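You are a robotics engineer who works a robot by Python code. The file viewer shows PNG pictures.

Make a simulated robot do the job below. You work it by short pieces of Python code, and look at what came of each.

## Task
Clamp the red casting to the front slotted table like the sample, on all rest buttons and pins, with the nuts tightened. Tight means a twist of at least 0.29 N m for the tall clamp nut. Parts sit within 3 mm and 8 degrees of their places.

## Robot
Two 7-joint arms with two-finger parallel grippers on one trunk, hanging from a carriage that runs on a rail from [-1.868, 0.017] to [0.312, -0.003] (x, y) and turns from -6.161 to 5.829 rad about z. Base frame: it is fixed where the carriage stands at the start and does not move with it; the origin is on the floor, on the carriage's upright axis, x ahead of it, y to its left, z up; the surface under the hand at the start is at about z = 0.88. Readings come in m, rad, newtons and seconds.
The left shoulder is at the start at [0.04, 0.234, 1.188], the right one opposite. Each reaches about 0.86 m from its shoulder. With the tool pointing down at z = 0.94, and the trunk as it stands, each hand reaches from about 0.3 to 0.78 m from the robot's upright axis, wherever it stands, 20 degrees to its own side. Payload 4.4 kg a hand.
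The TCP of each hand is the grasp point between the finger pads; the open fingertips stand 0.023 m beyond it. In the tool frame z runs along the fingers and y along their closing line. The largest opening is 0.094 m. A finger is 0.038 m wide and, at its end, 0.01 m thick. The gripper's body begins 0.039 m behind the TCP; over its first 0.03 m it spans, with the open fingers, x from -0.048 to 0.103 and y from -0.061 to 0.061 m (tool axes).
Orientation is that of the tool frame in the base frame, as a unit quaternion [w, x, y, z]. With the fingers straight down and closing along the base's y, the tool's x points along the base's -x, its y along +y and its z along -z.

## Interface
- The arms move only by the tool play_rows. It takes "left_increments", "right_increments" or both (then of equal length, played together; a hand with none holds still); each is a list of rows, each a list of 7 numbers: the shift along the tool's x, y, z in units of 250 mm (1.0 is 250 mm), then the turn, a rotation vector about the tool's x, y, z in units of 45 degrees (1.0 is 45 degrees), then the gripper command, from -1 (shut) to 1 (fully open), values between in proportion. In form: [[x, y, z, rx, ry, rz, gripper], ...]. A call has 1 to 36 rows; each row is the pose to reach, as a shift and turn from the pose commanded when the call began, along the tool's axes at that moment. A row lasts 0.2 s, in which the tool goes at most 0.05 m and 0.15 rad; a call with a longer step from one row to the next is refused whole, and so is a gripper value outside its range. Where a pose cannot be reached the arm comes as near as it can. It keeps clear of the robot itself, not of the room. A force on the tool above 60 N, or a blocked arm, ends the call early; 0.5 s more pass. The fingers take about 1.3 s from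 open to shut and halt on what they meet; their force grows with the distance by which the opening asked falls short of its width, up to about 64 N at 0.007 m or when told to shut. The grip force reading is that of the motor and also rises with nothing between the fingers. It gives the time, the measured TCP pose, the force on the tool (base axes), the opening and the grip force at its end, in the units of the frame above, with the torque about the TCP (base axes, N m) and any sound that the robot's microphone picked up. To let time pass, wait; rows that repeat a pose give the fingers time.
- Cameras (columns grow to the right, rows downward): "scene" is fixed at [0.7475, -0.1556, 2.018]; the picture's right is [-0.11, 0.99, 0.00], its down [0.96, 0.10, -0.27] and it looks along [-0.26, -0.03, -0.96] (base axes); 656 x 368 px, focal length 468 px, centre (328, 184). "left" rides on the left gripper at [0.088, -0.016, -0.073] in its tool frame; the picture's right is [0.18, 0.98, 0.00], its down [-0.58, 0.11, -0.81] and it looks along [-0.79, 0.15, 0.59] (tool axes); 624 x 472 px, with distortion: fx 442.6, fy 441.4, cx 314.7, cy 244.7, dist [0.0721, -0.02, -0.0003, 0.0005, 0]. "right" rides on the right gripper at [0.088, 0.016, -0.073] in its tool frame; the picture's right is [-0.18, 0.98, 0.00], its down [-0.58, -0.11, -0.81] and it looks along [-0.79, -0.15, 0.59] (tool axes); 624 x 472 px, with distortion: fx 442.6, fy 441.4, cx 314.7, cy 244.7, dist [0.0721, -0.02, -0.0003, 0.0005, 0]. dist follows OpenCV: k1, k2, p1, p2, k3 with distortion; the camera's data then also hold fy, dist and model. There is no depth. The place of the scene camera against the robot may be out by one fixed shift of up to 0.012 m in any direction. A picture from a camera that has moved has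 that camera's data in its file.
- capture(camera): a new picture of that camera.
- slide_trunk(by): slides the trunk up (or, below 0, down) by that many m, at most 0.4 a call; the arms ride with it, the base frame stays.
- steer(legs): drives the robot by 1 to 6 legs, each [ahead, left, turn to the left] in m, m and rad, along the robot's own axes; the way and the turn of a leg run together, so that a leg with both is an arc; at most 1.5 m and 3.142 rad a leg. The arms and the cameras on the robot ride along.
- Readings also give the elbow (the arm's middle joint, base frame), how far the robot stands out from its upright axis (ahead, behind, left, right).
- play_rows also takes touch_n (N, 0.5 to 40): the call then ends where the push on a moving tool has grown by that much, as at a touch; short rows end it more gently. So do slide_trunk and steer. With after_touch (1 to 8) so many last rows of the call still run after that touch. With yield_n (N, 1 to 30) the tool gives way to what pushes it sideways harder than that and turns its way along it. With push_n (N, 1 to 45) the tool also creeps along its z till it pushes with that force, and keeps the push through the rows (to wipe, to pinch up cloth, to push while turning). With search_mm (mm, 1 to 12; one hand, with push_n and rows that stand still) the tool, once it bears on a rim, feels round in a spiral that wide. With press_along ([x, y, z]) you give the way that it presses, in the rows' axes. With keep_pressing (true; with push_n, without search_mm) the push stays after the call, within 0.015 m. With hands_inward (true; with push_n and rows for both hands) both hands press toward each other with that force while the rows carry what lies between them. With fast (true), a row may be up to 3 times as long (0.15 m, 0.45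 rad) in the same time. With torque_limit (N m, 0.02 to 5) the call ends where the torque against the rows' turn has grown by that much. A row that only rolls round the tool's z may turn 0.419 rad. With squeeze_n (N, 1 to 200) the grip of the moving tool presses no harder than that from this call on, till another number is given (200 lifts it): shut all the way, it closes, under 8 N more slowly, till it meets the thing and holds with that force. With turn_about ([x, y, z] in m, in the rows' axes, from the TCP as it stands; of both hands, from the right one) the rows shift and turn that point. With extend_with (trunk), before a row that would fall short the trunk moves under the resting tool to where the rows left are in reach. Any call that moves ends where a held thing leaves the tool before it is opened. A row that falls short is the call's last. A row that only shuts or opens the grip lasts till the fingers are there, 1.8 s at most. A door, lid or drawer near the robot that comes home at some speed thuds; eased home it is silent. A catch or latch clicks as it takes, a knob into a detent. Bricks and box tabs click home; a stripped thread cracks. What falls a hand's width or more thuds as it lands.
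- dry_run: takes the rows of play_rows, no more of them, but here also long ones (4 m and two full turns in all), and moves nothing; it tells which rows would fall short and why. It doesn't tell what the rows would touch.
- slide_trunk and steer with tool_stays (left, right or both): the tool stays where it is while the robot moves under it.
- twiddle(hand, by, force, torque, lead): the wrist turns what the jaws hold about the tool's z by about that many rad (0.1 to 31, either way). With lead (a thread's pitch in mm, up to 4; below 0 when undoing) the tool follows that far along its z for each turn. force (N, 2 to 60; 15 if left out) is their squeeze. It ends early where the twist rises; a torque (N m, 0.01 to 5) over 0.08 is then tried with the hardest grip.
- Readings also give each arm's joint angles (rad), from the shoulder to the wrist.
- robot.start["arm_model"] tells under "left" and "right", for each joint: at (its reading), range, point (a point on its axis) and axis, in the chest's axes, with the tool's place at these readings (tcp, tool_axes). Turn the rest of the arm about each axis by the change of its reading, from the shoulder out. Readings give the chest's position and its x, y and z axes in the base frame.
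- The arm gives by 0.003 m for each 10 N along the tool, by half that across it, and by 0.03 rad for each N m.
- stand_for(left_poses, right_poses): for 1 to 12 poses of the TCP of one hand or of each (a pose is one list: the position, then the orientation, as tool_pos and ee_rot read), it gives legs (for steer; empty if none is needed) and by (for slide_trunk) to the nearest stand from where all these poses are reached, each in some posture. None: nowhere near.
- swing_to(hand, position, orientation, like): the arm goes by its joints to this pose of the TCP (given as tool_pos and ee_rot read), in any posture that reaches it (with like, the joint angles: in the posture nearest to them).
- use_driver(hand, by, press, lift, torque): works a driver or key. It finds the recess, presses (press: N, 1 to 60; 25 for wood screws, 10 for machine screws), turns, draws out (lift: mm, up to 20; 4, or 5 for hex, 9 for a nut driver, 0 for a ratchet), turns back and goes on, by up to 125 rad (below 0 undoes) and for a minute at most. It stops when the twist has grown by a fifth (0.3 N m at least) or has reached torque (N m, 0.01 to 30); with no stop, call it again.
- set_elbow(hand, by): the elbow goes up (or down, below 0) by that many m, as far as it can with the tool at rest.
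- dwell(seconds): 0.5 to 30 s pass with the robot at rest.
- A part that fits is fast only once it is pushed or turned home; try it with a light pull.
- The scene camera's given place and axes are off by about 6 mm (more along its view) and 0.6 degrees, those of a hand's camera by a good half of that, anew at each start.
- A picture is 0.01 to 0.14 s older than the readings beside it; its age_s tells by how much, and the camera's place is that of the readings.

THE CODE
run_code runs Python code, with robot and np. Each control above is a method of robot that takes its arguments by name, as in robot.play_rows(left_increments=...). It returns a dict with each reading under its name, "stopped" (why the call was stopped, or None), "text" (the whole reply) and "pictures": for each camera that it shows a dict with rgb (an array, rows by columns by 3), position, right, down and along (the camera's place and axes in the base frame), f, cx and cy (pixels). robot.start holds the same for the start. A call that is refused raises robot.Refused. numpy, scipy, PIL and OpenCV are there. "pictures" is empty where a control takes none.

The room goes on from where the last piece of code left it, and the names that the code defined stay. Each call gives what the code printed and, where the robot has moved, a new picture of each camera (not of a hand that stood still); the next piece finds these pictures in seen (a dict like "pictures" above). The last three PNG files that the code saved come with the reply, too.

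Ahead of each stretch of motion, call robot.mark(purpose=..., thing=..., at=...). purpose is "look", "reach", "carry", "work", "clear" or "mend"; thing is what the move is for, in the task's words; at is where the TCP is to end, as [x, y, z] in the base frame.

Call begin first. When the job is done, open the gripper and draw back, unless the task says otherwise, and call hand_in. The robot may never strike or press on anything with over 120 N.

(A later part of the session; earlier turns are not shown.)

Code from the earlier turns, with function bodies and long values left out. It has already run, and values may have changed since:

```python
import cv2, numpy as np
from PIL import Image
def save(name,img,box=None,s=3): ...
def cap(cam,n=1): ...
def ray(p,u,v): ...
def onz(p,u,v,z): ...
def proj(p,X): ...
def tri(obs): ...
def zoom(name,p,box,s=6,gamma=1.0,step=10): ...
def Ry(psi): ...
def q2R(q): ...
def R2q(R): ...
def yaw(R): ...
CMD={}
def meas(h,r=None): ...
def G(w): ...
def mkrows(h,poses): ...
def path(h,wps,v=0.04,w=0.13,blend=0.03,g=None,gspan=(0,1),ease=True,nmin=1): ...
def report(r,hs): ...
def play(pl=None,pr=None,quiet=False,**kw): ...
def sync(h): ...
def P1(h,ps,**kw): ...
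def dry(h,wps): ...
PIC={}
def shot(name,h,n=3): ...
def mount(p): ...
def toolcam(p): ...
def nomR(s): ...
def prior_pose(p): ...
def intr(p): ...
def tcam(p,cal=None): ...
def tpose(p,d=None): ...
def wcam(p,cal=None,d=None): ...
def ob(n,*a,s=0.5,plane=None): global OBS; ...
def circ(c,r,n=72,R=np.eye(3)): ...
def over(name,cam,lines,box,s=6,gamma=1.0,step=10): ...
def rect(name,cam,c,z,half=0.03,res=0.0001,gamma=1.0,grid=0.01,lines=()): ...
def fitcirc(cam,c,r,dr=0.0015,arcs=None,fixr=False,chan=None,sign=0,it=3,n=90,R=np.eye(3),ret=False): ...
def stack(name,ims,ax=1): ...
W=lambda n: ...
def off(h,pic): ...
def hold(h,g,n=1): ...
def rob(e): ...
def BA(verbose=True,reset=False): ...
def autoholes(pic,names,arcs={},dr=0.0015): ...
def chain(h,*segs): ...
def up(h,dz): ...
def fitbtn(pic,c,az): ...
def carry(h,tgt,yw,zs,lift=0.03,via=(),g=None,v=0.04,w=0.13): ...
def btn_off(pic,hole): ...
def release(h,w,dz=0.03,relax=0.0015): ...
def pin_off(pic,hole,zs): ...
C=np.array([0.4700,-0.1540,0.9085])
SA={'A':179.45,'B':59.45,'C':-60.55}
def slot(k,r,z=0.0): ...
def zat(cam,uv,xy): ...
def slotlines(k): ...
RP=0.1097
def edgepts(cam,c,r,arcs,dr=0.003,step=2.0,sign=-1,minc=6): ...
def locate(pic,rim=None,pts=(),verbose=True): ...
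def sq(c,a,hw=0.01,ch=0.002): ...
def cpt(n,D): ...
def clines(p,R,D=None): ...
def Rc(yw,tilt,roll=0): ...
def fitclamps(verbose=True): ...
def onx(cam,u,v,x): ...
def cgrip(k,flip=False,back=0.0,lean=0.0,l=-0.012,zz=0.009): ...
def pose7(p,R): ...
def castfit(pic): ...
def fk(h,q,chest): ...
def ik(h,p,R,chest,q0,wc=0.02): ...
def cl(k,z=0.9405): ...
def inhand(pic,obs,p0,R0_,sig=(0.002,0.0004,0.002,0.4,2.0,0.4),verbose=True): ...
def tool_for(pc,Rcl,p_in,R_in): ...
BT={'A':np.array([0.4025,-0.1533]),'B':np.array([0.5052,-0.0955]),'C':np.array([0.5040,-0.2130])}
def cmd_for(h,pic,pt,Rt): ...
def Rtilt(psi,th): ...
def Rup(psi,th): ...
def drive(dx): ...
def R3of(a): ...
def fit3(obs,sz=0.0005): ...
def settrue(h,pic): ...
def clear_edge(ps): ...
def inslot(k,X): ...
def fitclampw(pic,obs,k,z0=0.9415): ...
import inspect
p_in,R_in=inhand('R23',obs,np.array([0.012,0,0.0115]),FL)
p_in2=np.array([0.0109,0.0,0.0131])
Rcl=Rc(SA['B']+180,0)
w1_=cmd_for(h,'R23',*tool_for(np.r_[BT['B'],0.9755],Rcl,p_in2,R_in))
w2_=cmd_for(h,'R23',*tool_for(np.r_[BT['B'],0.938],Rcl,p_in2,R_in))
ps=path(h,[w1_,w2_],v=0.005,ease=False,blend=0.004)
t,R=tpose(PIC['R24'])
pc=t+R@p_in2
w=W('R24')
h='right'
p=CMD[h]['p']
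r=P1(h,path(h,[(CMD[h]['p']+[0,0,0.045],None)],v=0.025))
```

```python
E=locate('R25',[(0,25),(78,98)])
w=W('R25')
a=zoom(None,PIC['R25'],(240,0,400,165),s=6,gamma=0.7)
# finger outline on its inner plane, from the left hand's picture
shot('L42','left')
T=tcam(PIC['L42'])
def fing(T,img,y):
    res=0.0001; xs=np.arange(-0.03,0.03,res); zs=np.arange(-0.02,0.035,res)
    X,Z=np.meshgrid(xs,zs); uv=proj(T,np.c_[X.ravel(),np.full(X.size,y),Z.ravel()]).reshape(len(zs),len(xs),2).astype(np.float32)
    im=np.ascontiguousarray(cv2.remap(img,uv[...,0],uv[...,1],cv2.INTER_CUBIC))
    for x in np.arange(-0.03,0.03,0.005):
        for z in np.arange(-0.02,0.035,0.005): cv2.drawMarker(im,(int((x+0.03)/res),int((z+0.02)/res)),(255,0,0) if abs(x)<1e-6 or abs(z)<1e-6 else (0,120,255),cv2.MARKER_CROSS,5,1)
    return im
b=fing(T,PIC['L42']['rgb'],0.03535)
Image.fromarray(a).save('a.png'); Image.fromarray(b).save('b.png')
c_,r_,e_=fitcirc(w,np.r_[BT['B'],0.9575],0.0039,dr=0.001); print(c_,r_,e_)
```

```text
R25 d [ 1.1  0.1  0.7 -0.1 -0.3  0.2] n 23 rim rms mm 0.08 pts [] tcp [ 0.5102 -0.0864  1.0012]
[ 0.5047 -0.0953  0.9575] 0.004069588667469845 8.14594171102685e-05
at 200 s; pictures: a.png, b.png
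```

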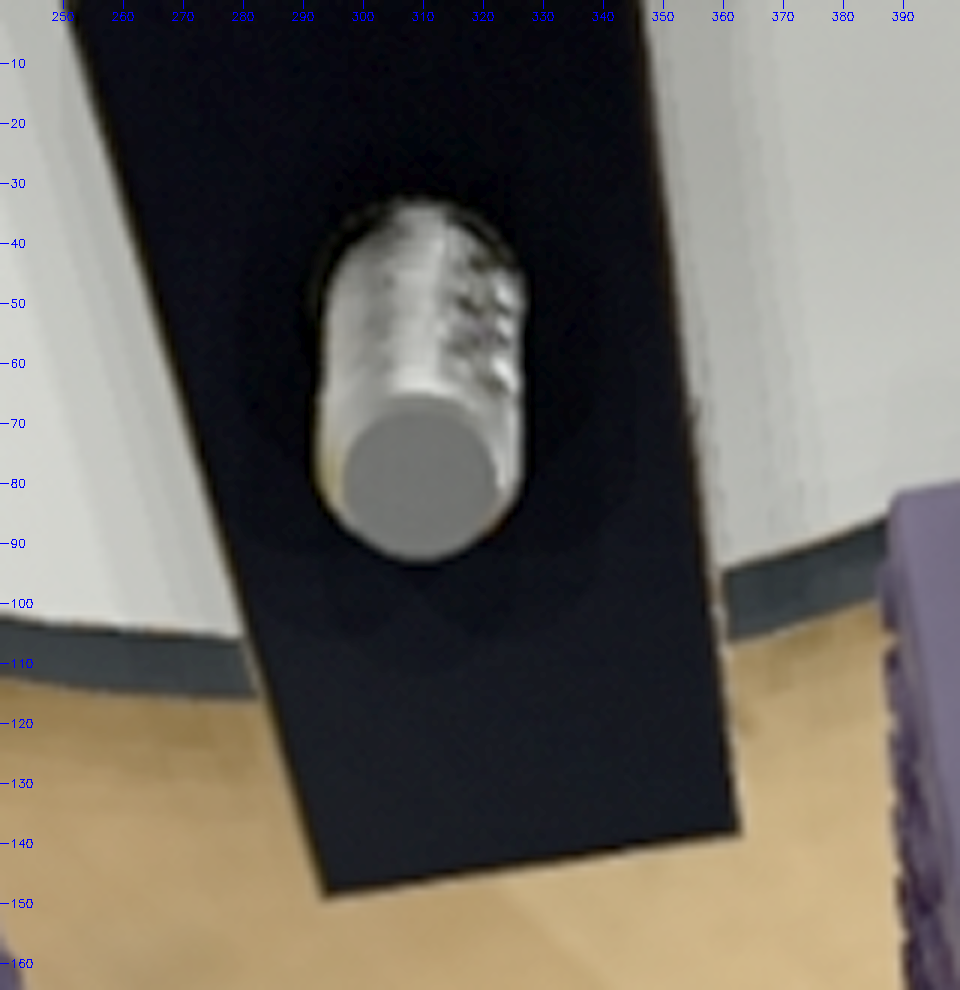

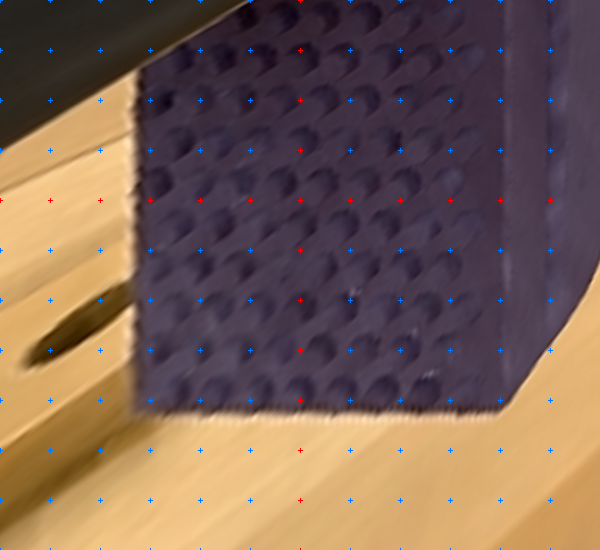

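```python
x=fitclampw('R25',[('htL',293.5,149),('htR',363,138.5),('oL',309.5,49)],'B')
for u,v in [(293.5,149),(363,138.5),(251,0),(347,0)]: print(inslot('B',onz(w,u,v,0.9415)))
BT['B']=np.array([0.5049,-0.0954])
dry('right',[((0.6,-0.13,1.0),20),((0.645,-0.157,0.975),0),((0.658,-0.157,0.904),0),((0.505,-0.095,0.99),0)])
# older pictures that show the washer next to the sample
for k,p in PIC.items():
    if k[0] in 'LR':
        try:
            ww=W(k); uv=proj(ww,np.array([0.6659,-0.157,0.8834]))
            d=np.array([0.6659,-0.157,0.8834])-ww['position']
            if 0<uv[0]<624 and 0<uv[1]<300 and d@ww['along']>0: print(k,uv,np.linalg.norm(d))
        except Exception as e: pass
```

```text
R25 B [67.4  0.  32.9] rot [ 0.2  2.2 -0.3] res [ 0.2 -0.2 -0.2 -0.   0.   0.2]
[105.9 -14.1  33. ]
[105.9  13.4  33. ]
[ 49.8 -13.9  33. ]
[55.  13.7 33. ]
every row is in reach
L0 [121.8435  90.808 ] 0.5198895328092035
L4 [378.4345 240.3256] 0.3375468807335251
L5 [451.3952 274.4756] 0.30756818092195604
L9 [562.1028 239.5061] 0.29007664602419464
L10 [572.1605 257.6511] 0.28438372118678834
L11 [580.5744 276.3988] 0.2756590029623834
L13 [538.432  297.3379] 0.34360267542248285
L16 [572.5339 245.1549] 0.32966813689474833
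L19 [476.9863 278.9903] 0.3396674225319552
L33 [474.3612 210.6697] 0.31902029285223515
R3 [405.0921 285.0274] 0.2967911893195101
R10 [365.4791 295.7153] 0.41128560441143525
R16 [320.1867 235.7953] 0.3167695657177362
R17 [322.5565 285.6012] 0.2921799515957237
R18 [321.3415 287.2092] 0.2926181498277596
R19 [320.2319 290.8349] 0.29125656823046564
R20 [320.0691 237.1285] 0.3163587863766238
R21 [445.2142 241.1845] 0.659366057858005
R22 [449.8262 278.1172] 0.6503713040298168
at 200 s; pictures: scene
```

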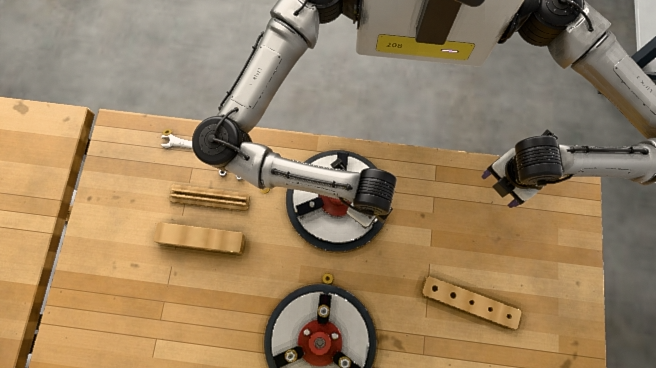

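```python
h='right'
tg=np.array([0.657,-0.157,0.952])
robot.mark(purpose='reach',thing='washer',at=[0.658,-0.157,0.904])
r=P1(h,path(h,[((0.56,-0.11,1.003),38),((0.652,-0.155,0.99),3),(tg,0)],v=0.04,blend=0.05,g=G(0.040)))
shot('R26','right')
```

```text
right pos [ 0.6584 -0.157   0.9553] yaw -0.0 tilt [0.46 0.23] err_mm [1.4 0.  3.3] F [-0.2, 0.3, -0.4] T [-0.01, 0.01, 0.02] gap 0.0397 gf 0.0
t 202.9 stopped: None | right joints allow a turn about the tool's z of: [2.094, -3.84]
at 203 s; pictures: scene, right
```

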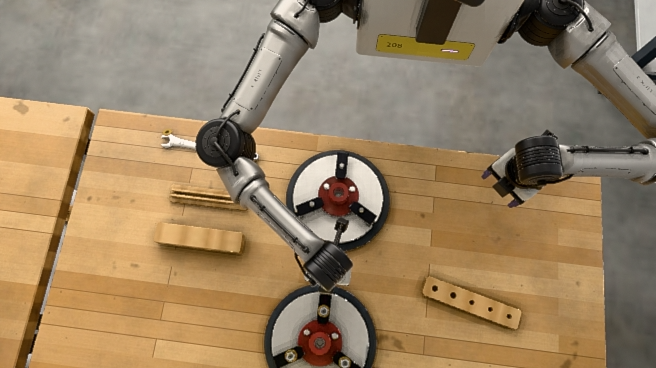

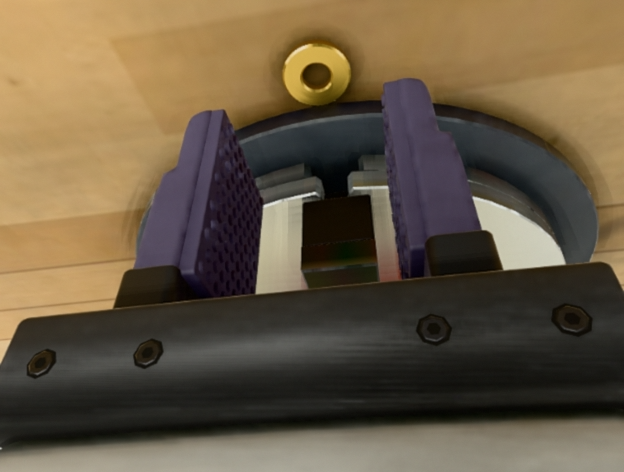

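```python
w=W('R26'); print(tpose(PIC['R26'])[0], off('right','R26'))
c_,r_,e_=fitcirc(w,[0.6659,-0.157,0.8836],0.013,dr=0.003); print(c_,r_,e_)
c2,r2,e2=fitcirc(w,c_,0.0055,dr=0.0012); print(c2,r2,e2)
a=rect(None,w,[0.672,-0.157],0.8836,half=0.035,res=0.0001,lines=[circ(c_,r_),circ(c2,r2)])
b=zoom(None,PIC['R26'],(260,25,377,142),s=6)
Image.fromarray(np.hstack([a,b[:700]])).save('a.png')
for u,v in [(300,107),(320,104),(340,102),(360,100.5),(270,116)]: print(onz(w,u,v,0.8806))
```

```text
[ 0.6587 -0.1568  0.9544] [-0.0017 -0.0002 -0.0024]
[ 0.6658 -0.1572  0.8836] 0.012387181060734295 9.205199318084497e-05
[ 0.6658 -0.1572  0.8836] 0.005405127114457503 5.1342329635714785e-05
[ 0.68   -0.1663  0.8806]
[ 0.6801 -0.1582  0.8806]
[ 0.6807 -0.1503  0.8806]
[ 0.6815 -0.1425  0.8806]
[ 0.682  -0.1792  0.8806]
at 203 s; pictures: a.png
```

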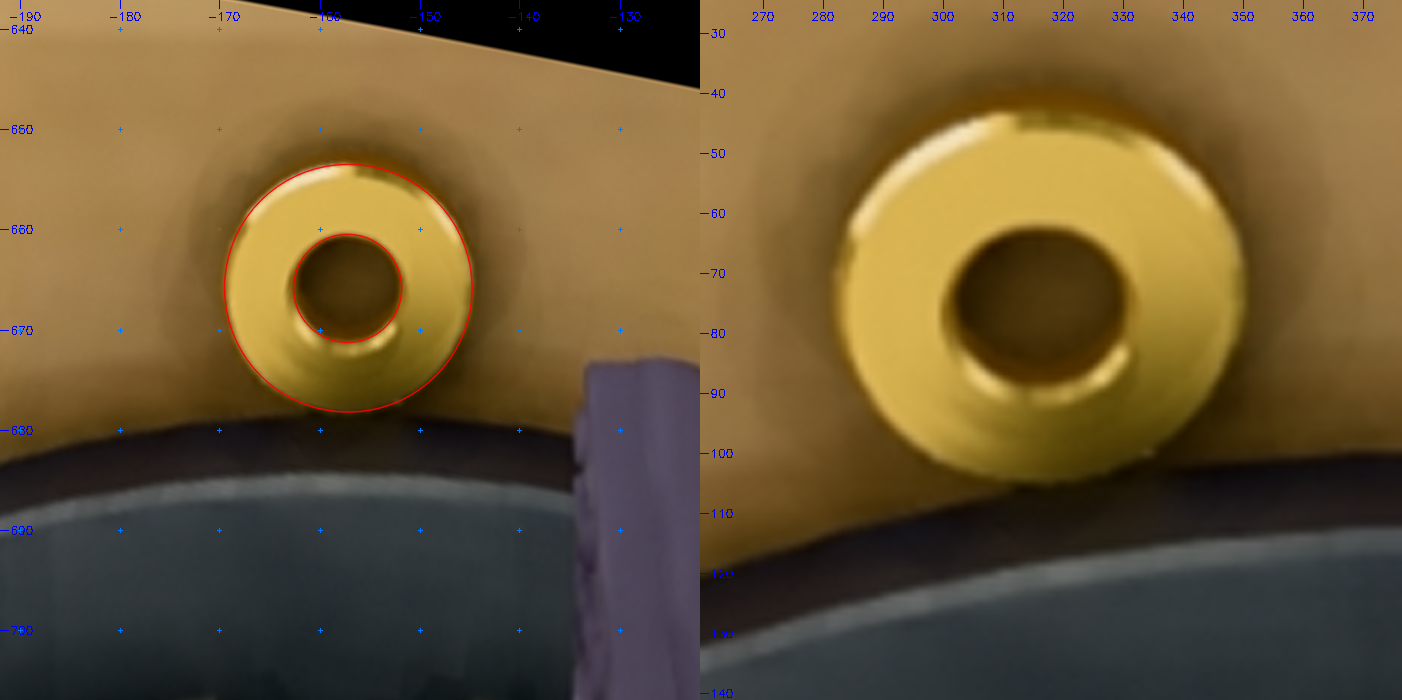

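```python
h='right'
WA={'w2':np.array([0.6658,-0.1572,0.8836])}
tp,Rt=cmd_for(h,'R26',np.array([0.6558,-0.1572,0.912]),Ry(0))
robot.mark(purpose='reach',thing='washer',at=[0.6558,-0.1572,0.904])
r=P1(h,path(h,[(tp,Rt)],v=0.018,g=G(0.036)))
r=P1(h,path(h,[(tp-[0,0,0.012],Rt)],v=0.003,ease=False),touch_n=3)
shot('R27','right')
w=W('R27'); print(tpose(PIC['R27'])[0])
c_,r_,e_=fitcirc(tcam(PIC['R27']),[-0.01,0,0.0195],0.0125,dr=0.003); print('in tool',c_,r_,e_)
```

```text
right pos [ 0.6554 -0.1572  0.9112] yaw -0.0 tilt [-0.34 -0.11] err_mm [1.3 0.2 1.6] F [-0.4, -0.6, -0.2] T [0.02, 0.04, 0.01] gap 0.0358 gf 0.0
t 204.1 stopped: None | right joints allow a turn about the tool's z of: [2.269, -3.84]
right pos [ 0.6551 -0.1581  0.9029] yaw -0.0 tilt [-0.34  0.  ] err_mm [ 1.  -0.7  5.3] F [-0.5, -0.5, 0.8] T [-0.01, -0.04, 0.0] gap 0.0358 gf 0.0
t 205.7 stopped: stopped in row 5 (right hand): the force on the tool changed by as much as was asked; the commanded pose now lies on the row's line, as far along as the tool got | right joints allow a turn about the tool's z of: [2.443, -3.84] / stopped in row 5 (right hand): the force on the tool changed by as much as was asked; the commanded pose now lies on the row's line, as far along as the tool got
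[ 0.6552 -0.1573  0.9032]
in tool [-0.01    0.0005  0.0195] 0.012484825303463707 0.00014252212203171456
at 206 s; pictures: scene, right
```

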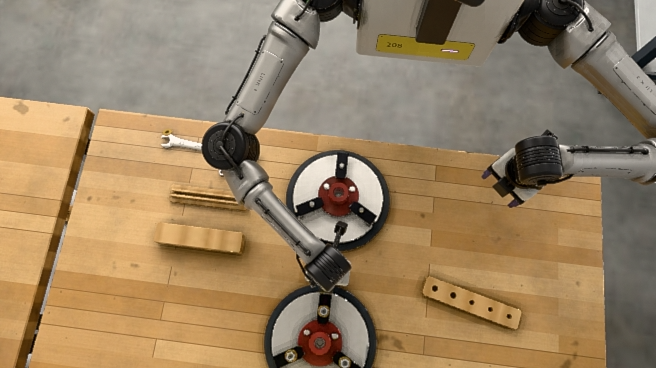

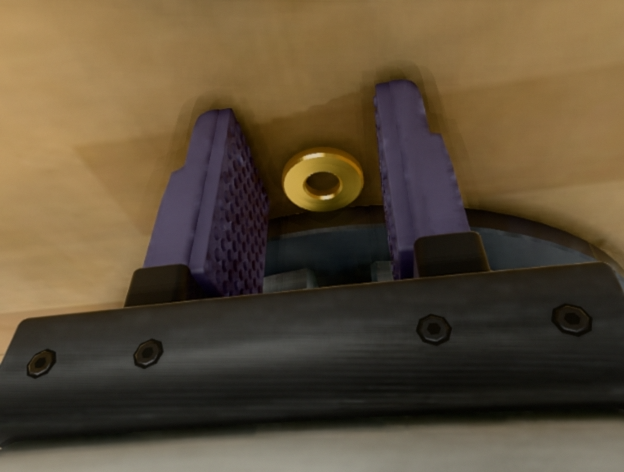

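```python
h='right'
r=P1(h,hold(h,-1),squeeze_n=25)
shot('R28','right')
robot.mark(purpose='carry',thing='washer',at=[0.495,-0.0954,0.965])
r=P1(h,path(h,[(up(h,0.03)+[-0.002,0,0],None)],v=0.02))
shot('R29','right')
for k in ['R28','R29']:
    c_,r_,e_=fitcirc(tcam(PIC[k]),[-0.01,0,0.0195],0.0125,dr=0.002); c2,r2,e2=fitcirc(tcam(PIC[k]),c_,0.0054,dr=0.001); print('in tool',c_,r_,e_,c2,r2,e2)
```

```text
right pos [ 0.6551 -0.158   0.903 ] yaw -0.0 tilt [-0.34  0.  ] err_mm [0.  0.1 0.1] F [-0.5, 0.1, -0.4] T [-0.03, 0.0, -0.03] gap 0.0238 gf 21.2
t 207.1 stopped: None | right joints allow a turn about the tool's z of: [2.443, -3.84]
right pos [ 0.6526 -0.1578  0.9335] yaw -0.0 tilt [-0.34  0.  ] err_mm [-0.5  0.3  0.6] F [-0.2, 0.0, 0.5] T [-0.03, -0.02, -0.03] gap 0.0238 gf 22.4
t 208.1 stopped: None | right joints allow a turn about the tool's z of: [2.269, -3.84]
in tool [-0.0099  0.0001  0.0195] 0.01249178569098645 0.0001873974729621631 [-0.0098  0.0001  0.0195] 0.005312082102966033 4.302366599567495e-05
in tool [-0.0107 -0.      0.0195] 0.011918139797918031 5.896146551162204e-05 [-0.0107  0.      0.0195] 0.005960940065790034 6.159665567423466e-05
at 208 s; pictures: scene, right
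```

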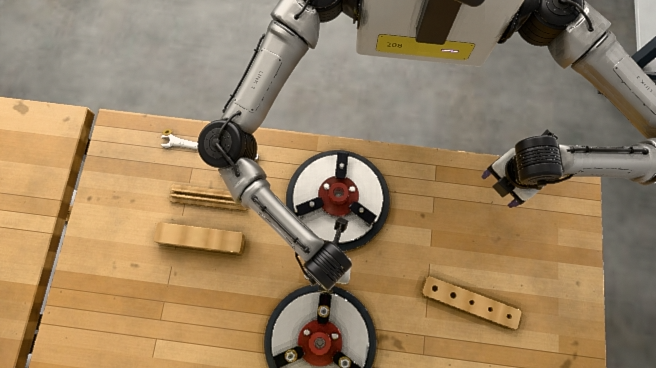

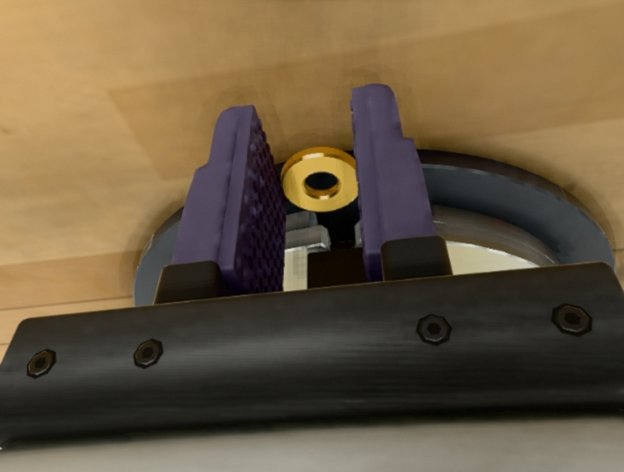

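```python
ims=[]
for k in ['R28','R29']:
    T=tcam(PIC[k])
    c0=np.array([-0.0103,0,0.0192])
    ims.append(over(None,T,[circ(c0,0.012),circ(c0,0.0058),circ(c0+[0,0,0.0035],0.0125)[list(range(0,15))],circ(c0+[0,0,0.0035],0.0053)],(272,132,372,222),s=7))
Image.fromarray(np.hstack(ims)).save('a.png')
Image.fromarray(np.hstack([zoom(None,PIC[k],(272,132,372,222),s=7) for k in ['R28','R29']])).save('b.png')
```

```text
at 208 s; pictures: a.png, b.png
```

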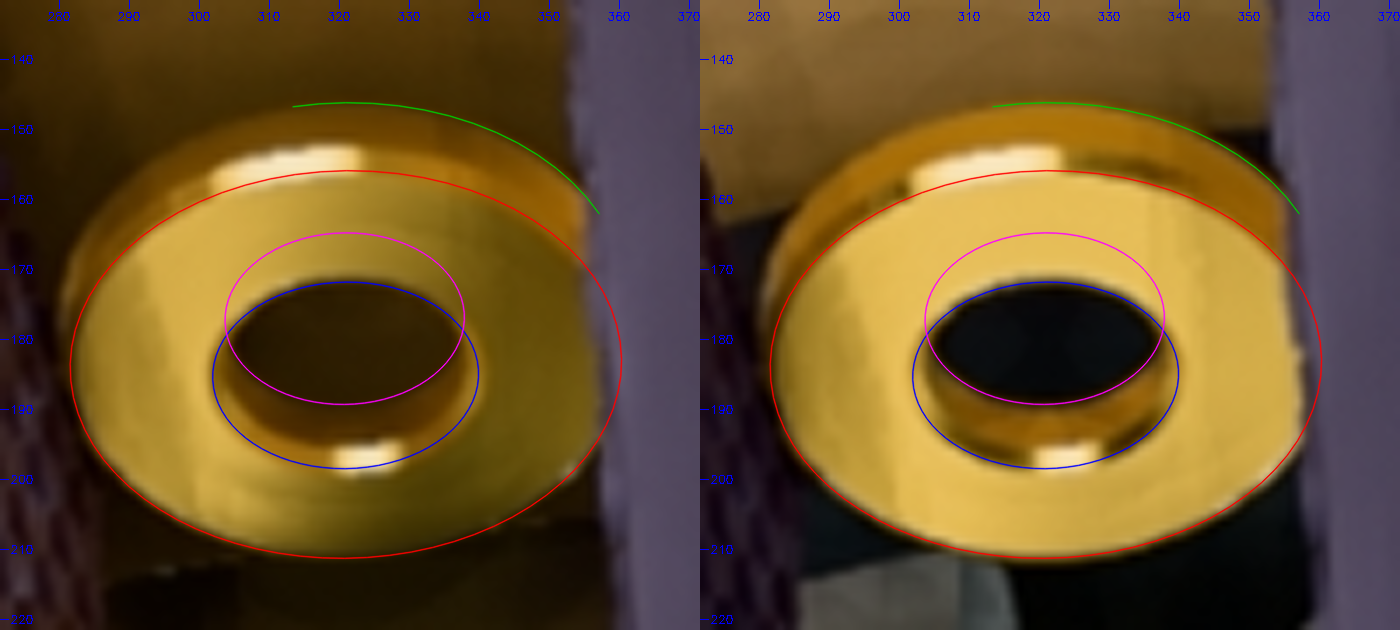

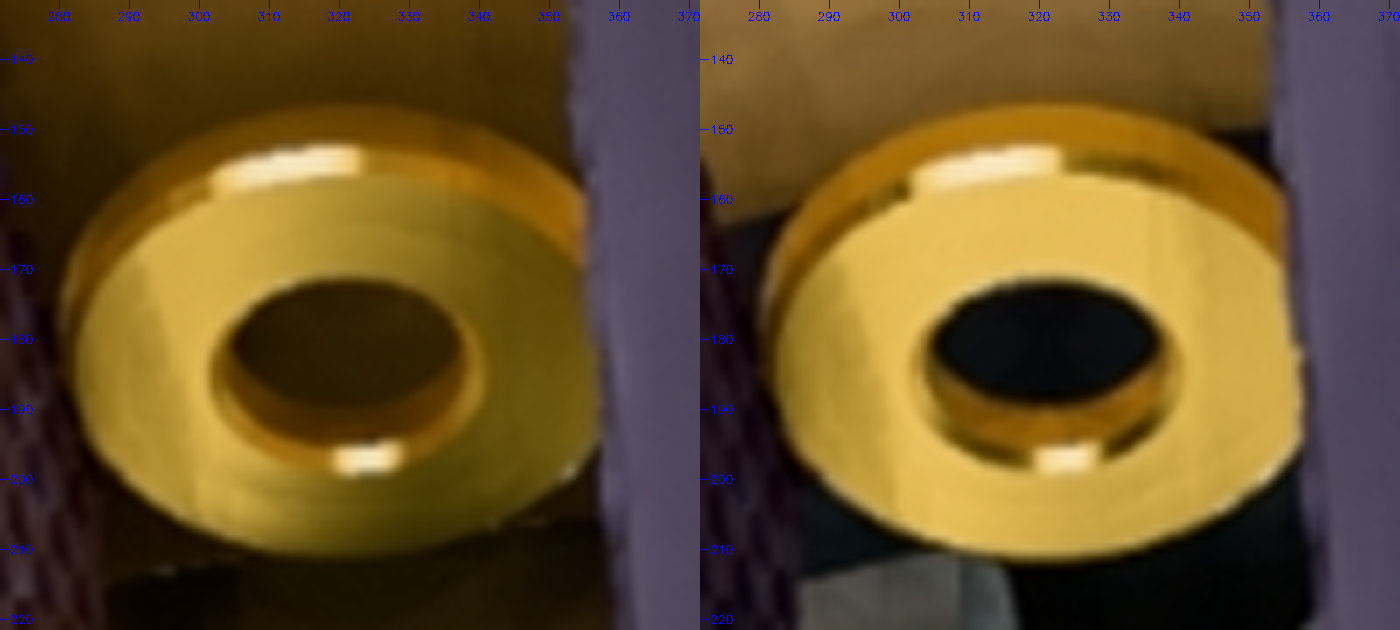

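```python
h='right'
p_w=np.array([-0.0101,0.0001,0.023])
def wtool(k,z,yaw,pw): 
    R=Ry(yaw); return np.r_[BT[k],z]-R@pw,R
tg,Rt=wtool('B',0.978,0,p_w); print(tg)
r=P1(h,path(h,[((0.64,-0.152,0.998),None),((0.52,-0.105,1.006),None),(tg,0)],v=0.04,blend=0.05))
shot('R30','right')
```

```text
[ 0.4948 -0.0955  1.001 ]
right pos [ 0.4937 -0.0951  1.0018] yaw -0.0 tilt [0.11 0.  ] err_mm [-1.1  0.4  0.8] F [-0.2, 0.6, -1.1] T [-0.01, -0.03, 0.01] gap 0.0238 gf 21.4
t 210.0 stopped: None | right joints allow a turn about the tool's z of: [1.571, -4.363]
at 210 s; pictures: scene, right
```

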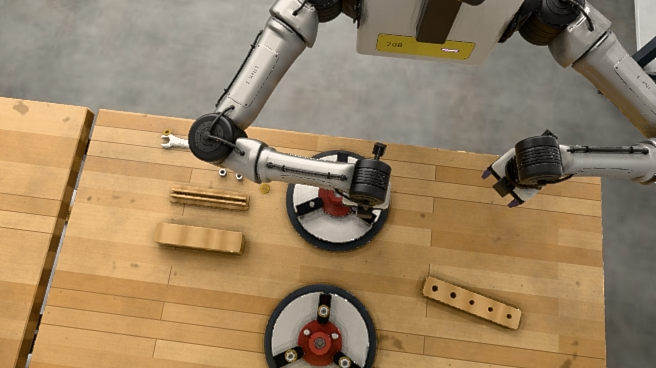

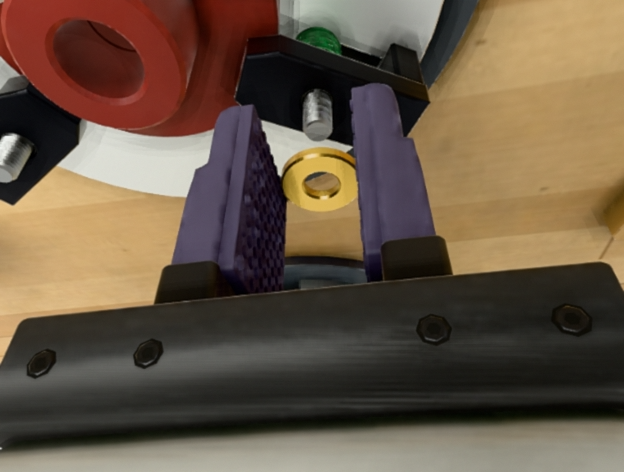

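```python
E=locate('R30',[(-38,-3),(72,100)])
w=W('R30')
cb,rb,eb=fitcirc(w,np.r_[BT['B'],0.9575],0.004,dr=0.0012); print('bolt',cb,rb,eb)
cc,rc,ec=fitcirc(w,np.r_[BT['C'],0.9575],0.004,dr=0.0012); print('boltC',cc,rc,ec)
cw,rw,ew=fitcirc(tcam(PIC['R30']),[-0.0101,0,0.0189],0.0119,dr=0.0006,arcs=[(-60,60),(120,300)]); print('washer',cw,rw,ew)
t,R=tpose(PIC['R30']); print('hole now',t+R@p_w, off('right','R30'))
over('a.png',w,[circ(cb,rb),circ(t+R@cw,rw),circ(np.r_[BT['B'],0.9415],0.0058)],(230,0,440,220),s=5,gamma=0.7)
```

```text
R30 d [ 0.2  0.1  0.4 -0.1 -0.1  0. ] n 15 rim rms mm 0.12 pts [] tcp [ 0.4946 -0.0947  1.0018]
bolt [ 0.5048 -0.0957  0.9575] 0.004045073287855815 0.00012384815264736672
boltC [ 0.5034 -0.2145  0.9575] 0.004619822336503818 0.00018955589744020732
washer [-0.01    0.0001  0.0189] 0.011844114844079111 5.954859047819887e-05
hole now [ 0.5047 -0.0947  0.9788] [ 0.0002 -0.0008 -0.0008]
at 210 s; pictures: a.png
```

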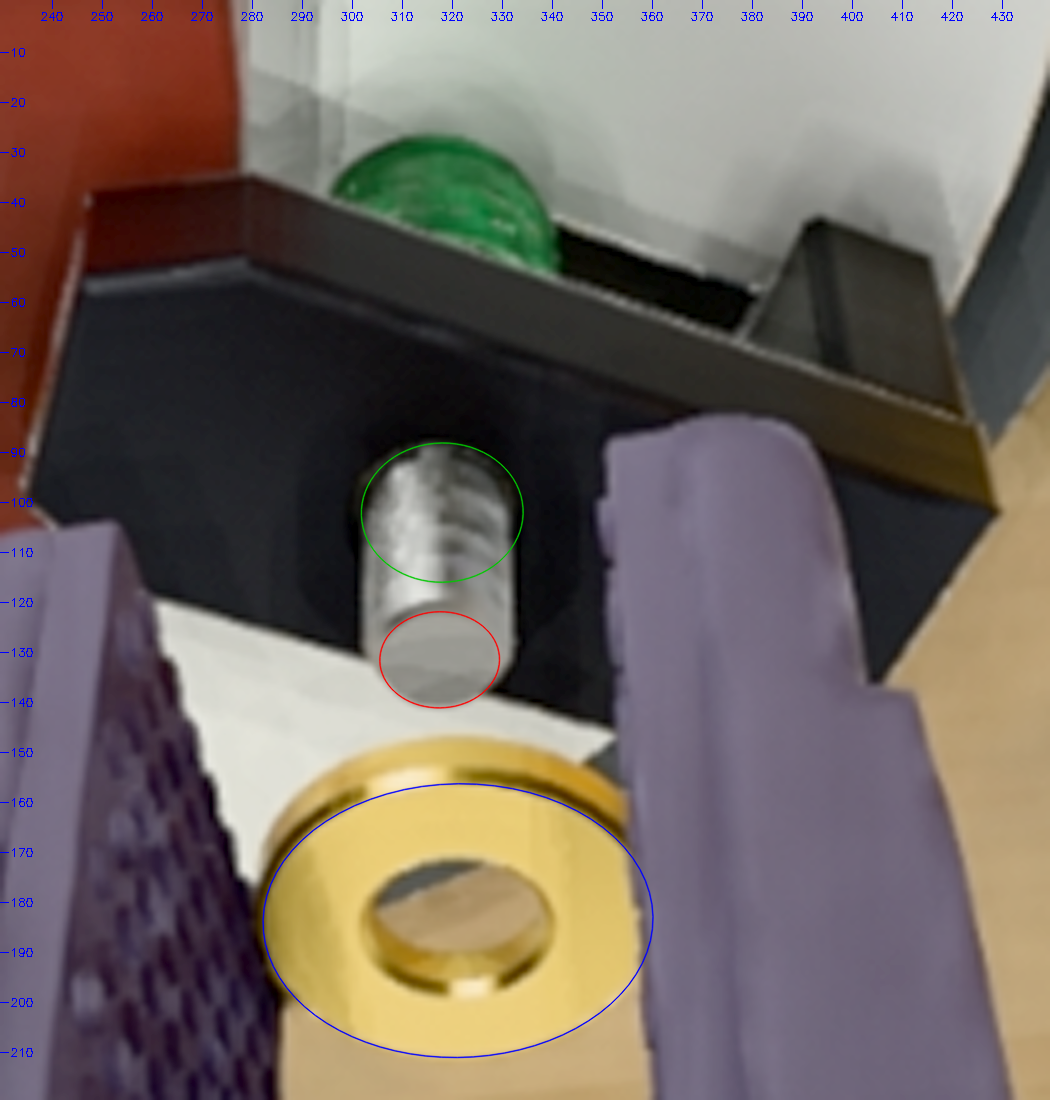

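```python
h='right'
BT['B']=np.array([0.5048,-0.0956])
w1_=cmd_for(h,'R30',*wtool('B',0.966,0,p_w)); w2_=cmd_for(h,'R30',*wtool('B',0.939,0,p_w))
r=P1(h,path(h,[w1_,w2_],v=0.005,ease=False,blend=0.004),touch_n=4)
shot('R31','right'); print(tpose(PIC['R31'])[0])
```

```text
right pos [ 0.4958 -0.0948  0.9665] yaw -0.0 tilt [0.11 0.  ] err_mm [0.9 1.7 5.3] F [0.4, 0.9, 0.8] T [0.04, 0.03, 0.01] gap 0.0238 gf 21.7
t 212.3 stopped: stopped in row 8 (right hand): the force on the tool changed by as much as was asked; the commanded pose now lies on the row's line, as far along as the tool got | right joints allow a turn about the tool's z of: [1.571, -4.363] / stopped in row 8 (right hand): the force on the tool changed by as much as was asked; the commanded pose now lies on the row's line, as far along as the tool got
[ 0.4947 -0.0952  0.9659]
at 212 s; pictures: scene, right
```

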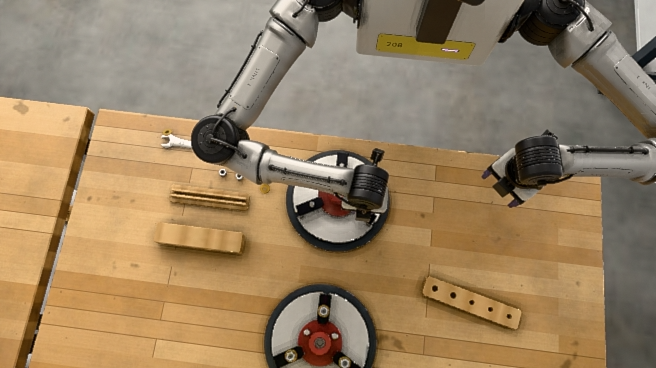

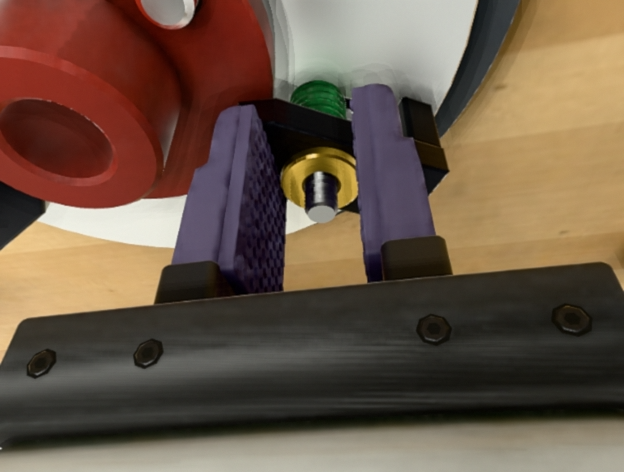

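```python
h='right'
p=CMD[h]['p']
robot.mark(purpose='clear',thing='washer',at=[float(p[0]),float(p[1]),float(p[2]+0.04)])
r=P1(h,chain(h,lambda:hold(h,G(0.036)),lambda:path(h,[(up(h,0.04),None)],v=0.025)))
shot('R32','right')
dry(h,[((0.4622,-0.3394,0.95),0),((0.4622,-0.3394,0.903),0),((0.503,-0.213,1.0),0),((0.503,-0.213,0.965),0)])
for yw in [0,-30,-60,30,60]:
    print(yw); dry(h,[((0.4025,-0.1533,1.0),yw),((0.4025,-0.1533,0.96),yw)])
print('w3'); dry(h,[((0.342,-0.618,0.96),16),((0.342,-0.618,0.903),16)])
```

```text
right pos [ 0.4953 -0.0944  1.0061] yaw -0.0 tilt [0.11 0.  ] err_mm [-0.5  0.4 -0.4] F [0.8, 0.1, 0.0] T [0.0, -0.04, -0.05] gap 0.036 gf 0.2
t 214.0 stopped: None | right joints allow a turn about the tool's z of: [1.571, -4.363]
every row is in reach
0
every row is in reach
-30
every row is in reach
-60
every row is in reach
30
every row is in reach
60
every row is in reach
w3
every row is in reach
at 214 s; pictures: scene, right
```

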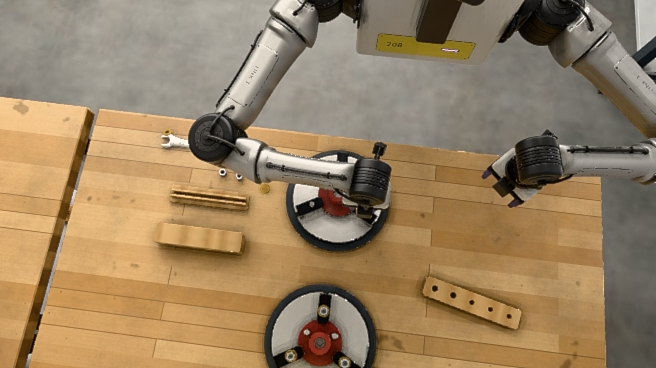

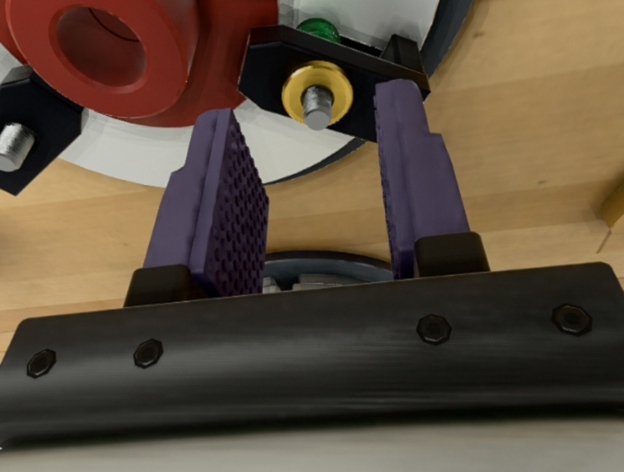

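```python
h='right'
robot.mark(purpose='reach',thing='washer',at=[0.460,-0.3394,0.904])
r=P1(h,path(h,[((0.475,-0.25,1.005),0),((0.461,-0.333,0.985),0),((0.460,-0.3394,0.948),0)],v=0.04,blend=0.05))
shot('R33','right')
w=W('R33'); print(tpose(PIC['R33'])[0], off('right','R33'))
c_,r_,e_=fitcirc(w,[0.4622,-0.3394,0.8846],0.0122,dr=0.003); print(c_,r_,e_)
c2,r2,e2=fitcirc(w,c_,0.0055,dr=0.0012); print(c2,r2,e2)
a=rect('a.png',w,[0.4622,-0.3394],0.8846,half=0.025,res=0.0001,lines=[circ(c_,r_),circ(c2,r2)])
```

```text
right pos [ 0.4604 -0.3387  0.947 ] yaw 0.1 tilt [-0.    0.11] err_mm [ 0.4  0.7 -1. ] F [-0.8, -0.4, 0.2] T [0.01, 0.05, 0.03] gap 0.036 gf 0.1
t 216.0 stopped: None | right joints allow a turn about the tool's z of: [2.094, -3.84]
[ 0.4599 -0.3383  0.947 ] [ 0.0001 -0.0011  0.001 ]
[ 0.462  -0.3401  0.8846] 0.01227765957988547 8.572730271336898e-05
[ 0.4621 -0.3401  0.8846] 0.0053357922618480266 4.2307634185242624e-05
at 216 s; pictures: scene, right, a.png
```

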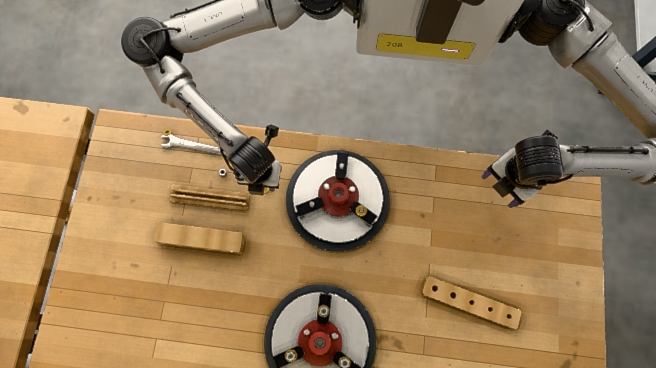

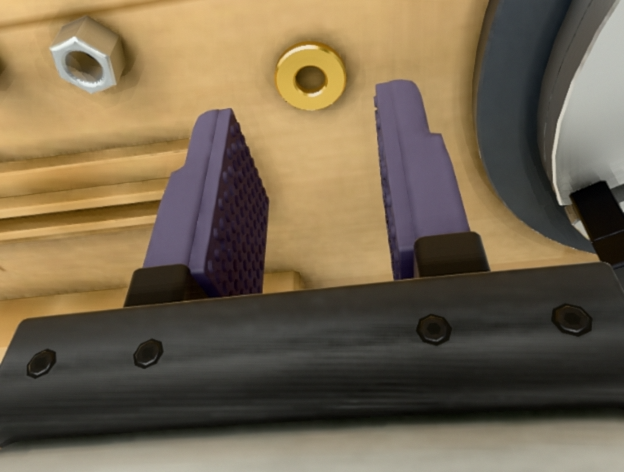

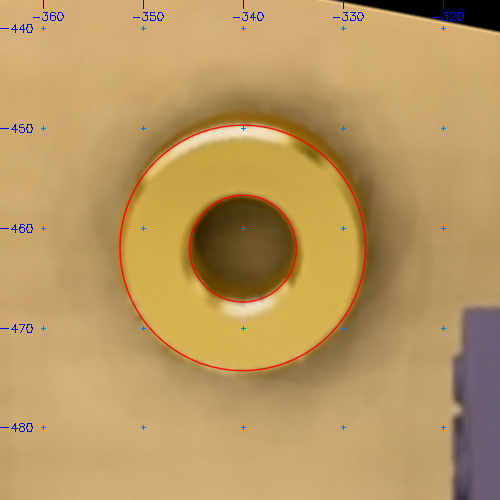

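```python
h='right'
tp,Rt=cmd_for(h,'R33',np.array([0.4618,-0.3401,0.9105]),Ry(0))
r=P1(h,path(h,[(tp,Rt)],v=0.018))
r=P1(h,path(h,[(tp-[0,0,0.0105],Rt)],v=0.003,ease=False),touch_n=3)
shot('R34','right'); print(tpose(PIC['R34'])[0])
c_,r_,e_=fitcirc(tcam(PIC['R34']),[0,0,0.0195],0.0122,dr=0.003); print('in tool',c_,r_,e_)
if r['stopped'] and abs(c_[1])<0.002 and abs(tpose(PIC['R34'])[0][2]-0.9034)<0.0015:
    r=P1(h,hold(h,-1),squeeze_n=25)
    robot.mark(purpose='carry',thing='washer',at=[0.503,-0.2132,0.965])
    r=P1(h,path(h,[(up(h,0.03),None)],v=0.02))
    shot('R35','right')
    cw,rw,ew=fitcirc(tcam(PIC['R35']),[c_[0],0,0.0189],0.0119,dr=0.0012,arcs=[(-60,60),(120,300)]); print('washer',cw,rw,ew)
    over('a.png',tcam(PIC['R35']),[circ(cw,rw),circ(cw,0.0059),circ(cw+[0,0,0.0035],0.0053)],(262,110,382,220),s=6)
```

```text
right pos [ 0.4604 -0.3419  0.9099] yaw -0.0 tilt [0.   0.11] err_mm [-1.5 -0.7 -1.6] F [0.1, 0.9, -0.6] T [0.02, -0.02, 0.01] gap 0.036 gf 0.1
t 217.1 stopped: None | right joints allow a turn about the tool's z of: [2.094, -3.84]
right pos [ 0.4608 -0.3428  0.904 ] yaw -0.0 tilt [0.11 0.  ] err_mm [-1.1 -1.6  3. ] F [0.4, -0.5, 1.1] T [0.05, 0.01, -0.02] gap 0.036 gf 0.1
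t 218.6 stopped: stopped in row 4 (right hand): the force on the tool changed by as much as was asked; the commanded pose now lies on the row's line, as far along as the tool got | right joints allow a turn about the tool's z of: [2.094, -3.84] / stopped in row 4 (right hand): the force on the tool changed by as much as was asked; the commanded pose now lies on the row's line, as far along as the tool got
[ 0.4608 -0.3423  0.9031]
in tool [-0.0005  0.0018  0.0195] 0.012423535353559402 8.617601222251584e-05
right pos [ 0.4607 -0.3427  0.904 ] yaw -0.0 tilt [0.11 0.11] err_mm [-0.1  0.1  0. ] F [-0.1, 0.6, 0.2] T [-0.01, 0.02, 0.01] gap 0.0241 gf 21.4
t 219.7 stopped: None | right joints allow a turn about the tool's z of: [2.094, -3.84]
right pos [ 0.4603 -0.3424  0.9322] yaw -0.0 tilt [0. 0.] err_mm [-0.5  0.4 -1.8] F [-0.3, 0.3, 0.2] T [-0.02, 0.0, 0.02] gap 0.0241 gf 22.1
t 220.7 stopped: None | right joints allow a turn about the tool's z of: [2.094, -3.84]
washer [-0.0001  0.0002  0.0189] 0.012357756542716427 8.241817212704429e-05
at 221 s; pictures: scene, right, a.png
```

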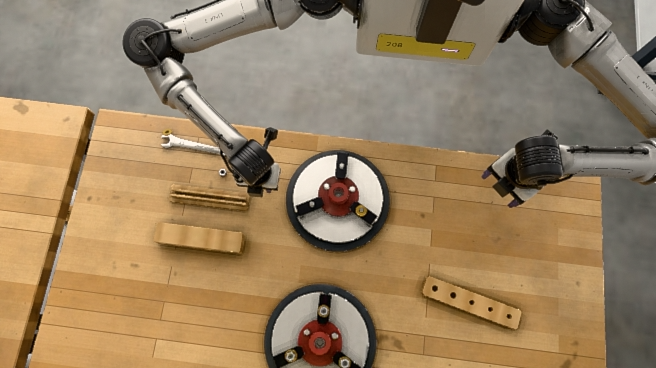

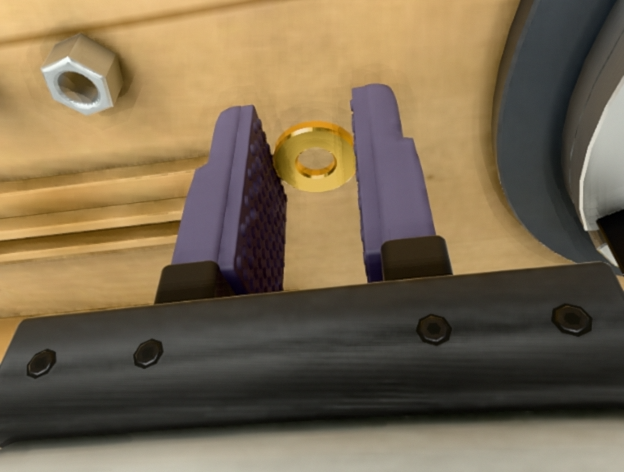

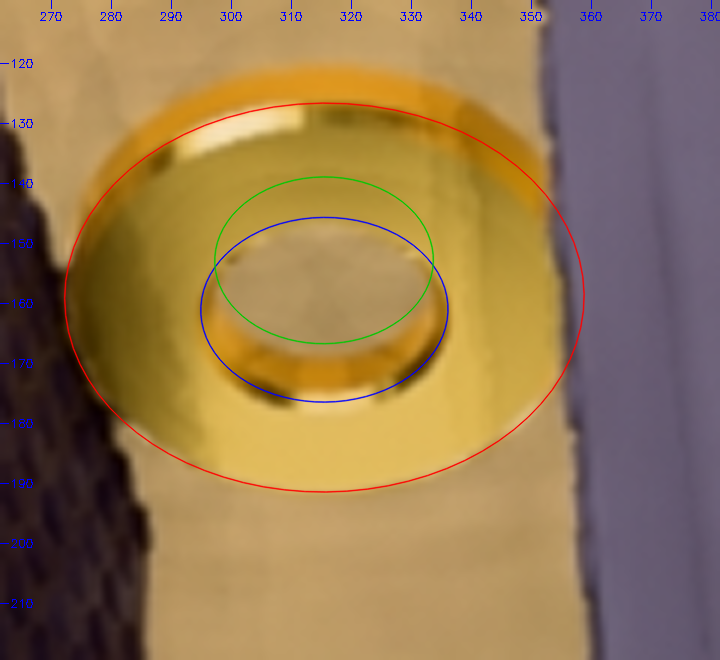

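```python
h='right'
p_w=np.array([-0.0007,0.0001,0.023])
tg,Rt=wtool('C',0.980,0,p_w); print(tg)
r=P1(h,path(h,[((0.465,-0.328,1.0),None),((0.497,-0.23,1.006),None),(tg,0)],v=0.04,blend=0.05))
shot('R36','right')
```

```text
[ 0.5023 -0.2133  1.003 ]
right pos [ 0.5044 -0.2123  1.0015] yaw -0.0 tilt [0.11 0.  ] err_mm [ 2.1  1.  -1.5] F [-0.4, 0.5, -0.8] T [0.0, -0.05, -0.01] gap 0.0241 gf 22.3
t 222.2 stopped: None | right joints allow a turn about the tool's z of: [1.745, -4.189]
at 222 s; pictures: scene, right
```

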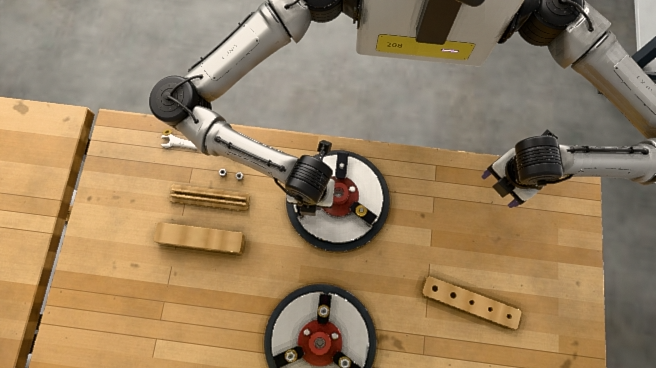

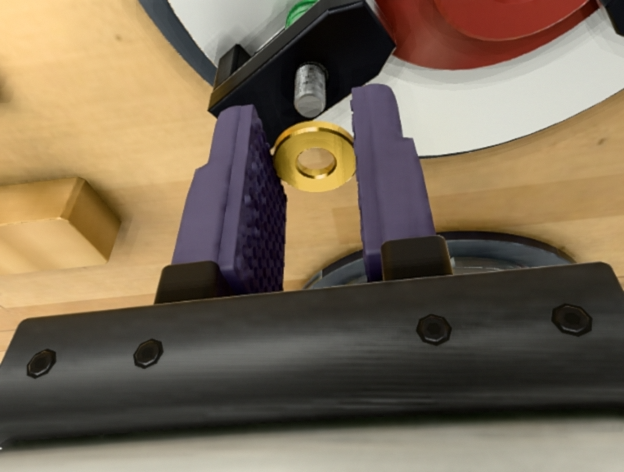

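```python
E=locate('R36',[(-95,-72),(0,48)])
w=W('R36')
cb,rb,eb=fitcirc(w,np.r_[BT['C'],0.9575],0.004,dr=0.0008); print('bolt',cb,rb,eb)
cw,rw,ew=fitcirc(tcam(PIC['R36']),[-0.0007,0,0.0189],0.0119,dr=0.0004,arcs=[(-60,60),(120,300)],fixr=True,it=1); print('washer',cw,rw,ew)
t,R=tpose(PIC['R36']); print('hole now',t+R@p_w, off('right','R36'))
over('a.png',w,[circ(cb,rb),circ(t+R@cw,rw),circ(np.r_[BT['C'],0.9425],0.0058),circ(t+R@cw,0.0059),circ(t+R@(cw+[0,0,0.0035]),0.0053)],(240,40,400,200),s=6,gamma=0.7)
```

```text
R36 d [-0.6  0.3  0.4  0.4  0.3  0. ] n 23 rim rms mm 0.16 pts [] tcp [ 0.504  -0.2114  1.0021]
bolt [ 0.5038 -0.2128  0.9575] 0.004590260290577958 0.00013622190466299486
washer [-0.0007  0.      0.0189] 0.0119 0.0001745860950355168
hole now [ 0.5047 -0.2113  0.9791] [-0.0017 -0.0019  0.0009]
at 222 s; pictures: a.png
```

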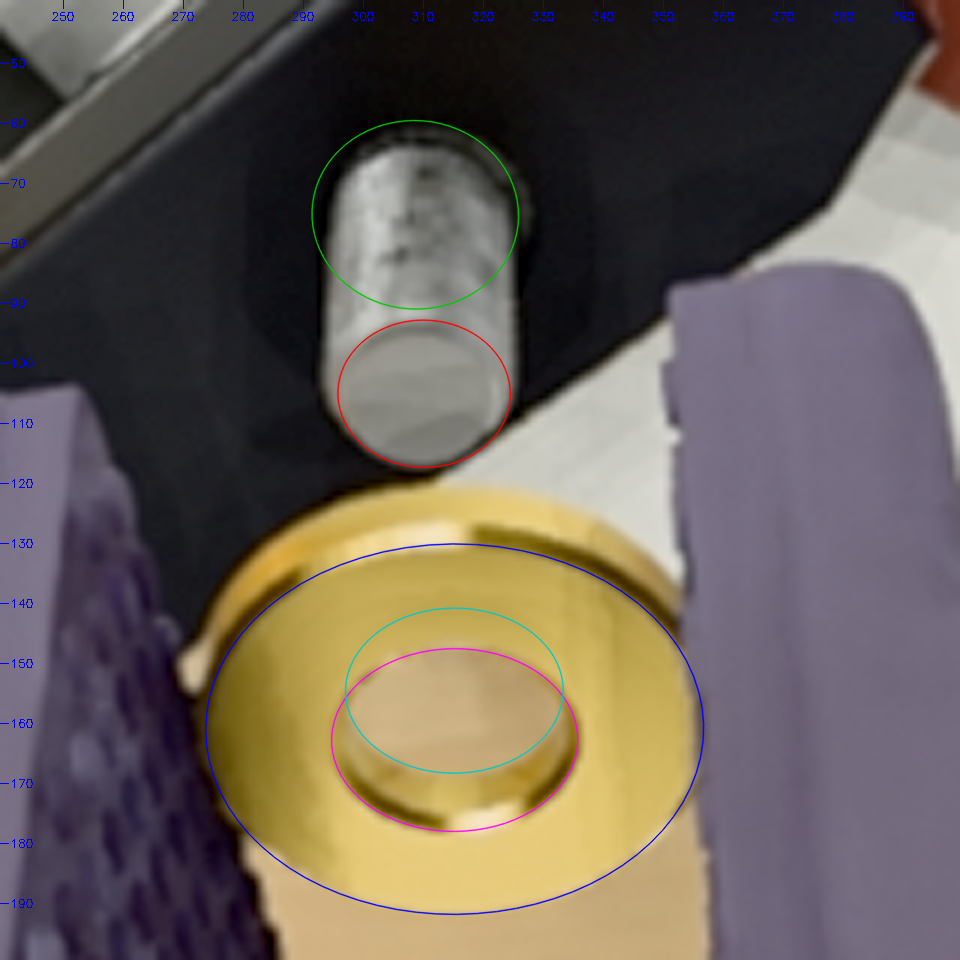

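```python
h='right'
cb=onz(w,309.3,105.9,0.9575); print(cb); BT['C']=cb[:2].copy()
w1_=cmd_for(h,'R36',*wtool('C',0.966,0,p_w)); w2_=cmd_for(h,'R36',*wtool('C',0.939,0,p_w))
r=P1(h,path(h,[w1_,w2_],v=0.005,ease=False,blend=0.004),touch_n=4)
shot('R37','right'); print(tpose(PIC['R37'])[0])
```

```text
[ 0.5039 -0.2131  0.9575]
right pos [ 0.5027 -0.214   0.9653] yaw -0.0 tilt [-0.46  0.  ] err_mm [1.2 1.1 2.4] F [1.0, 0.7, -0.2] T [0.03, 0.01, 0.0] gap 0.0241 gf 21.8
t 224.7 stopped: stopped in row 9 (right hand): the force on the tool changed by as much as was asked; the commanded pose now lies on the row's line, as far along as the tool got | right joints allow a turn about the tool's z of: [1.92, -4.189] / stopped in row 9 (right hand): the force on the tool changed by as much as was asked; the commanded pose now lies on the row's line, as far along as the tool got
[ 0.5027 -0.2136  0.9653]
at 225 s; pictures: scene, right
```

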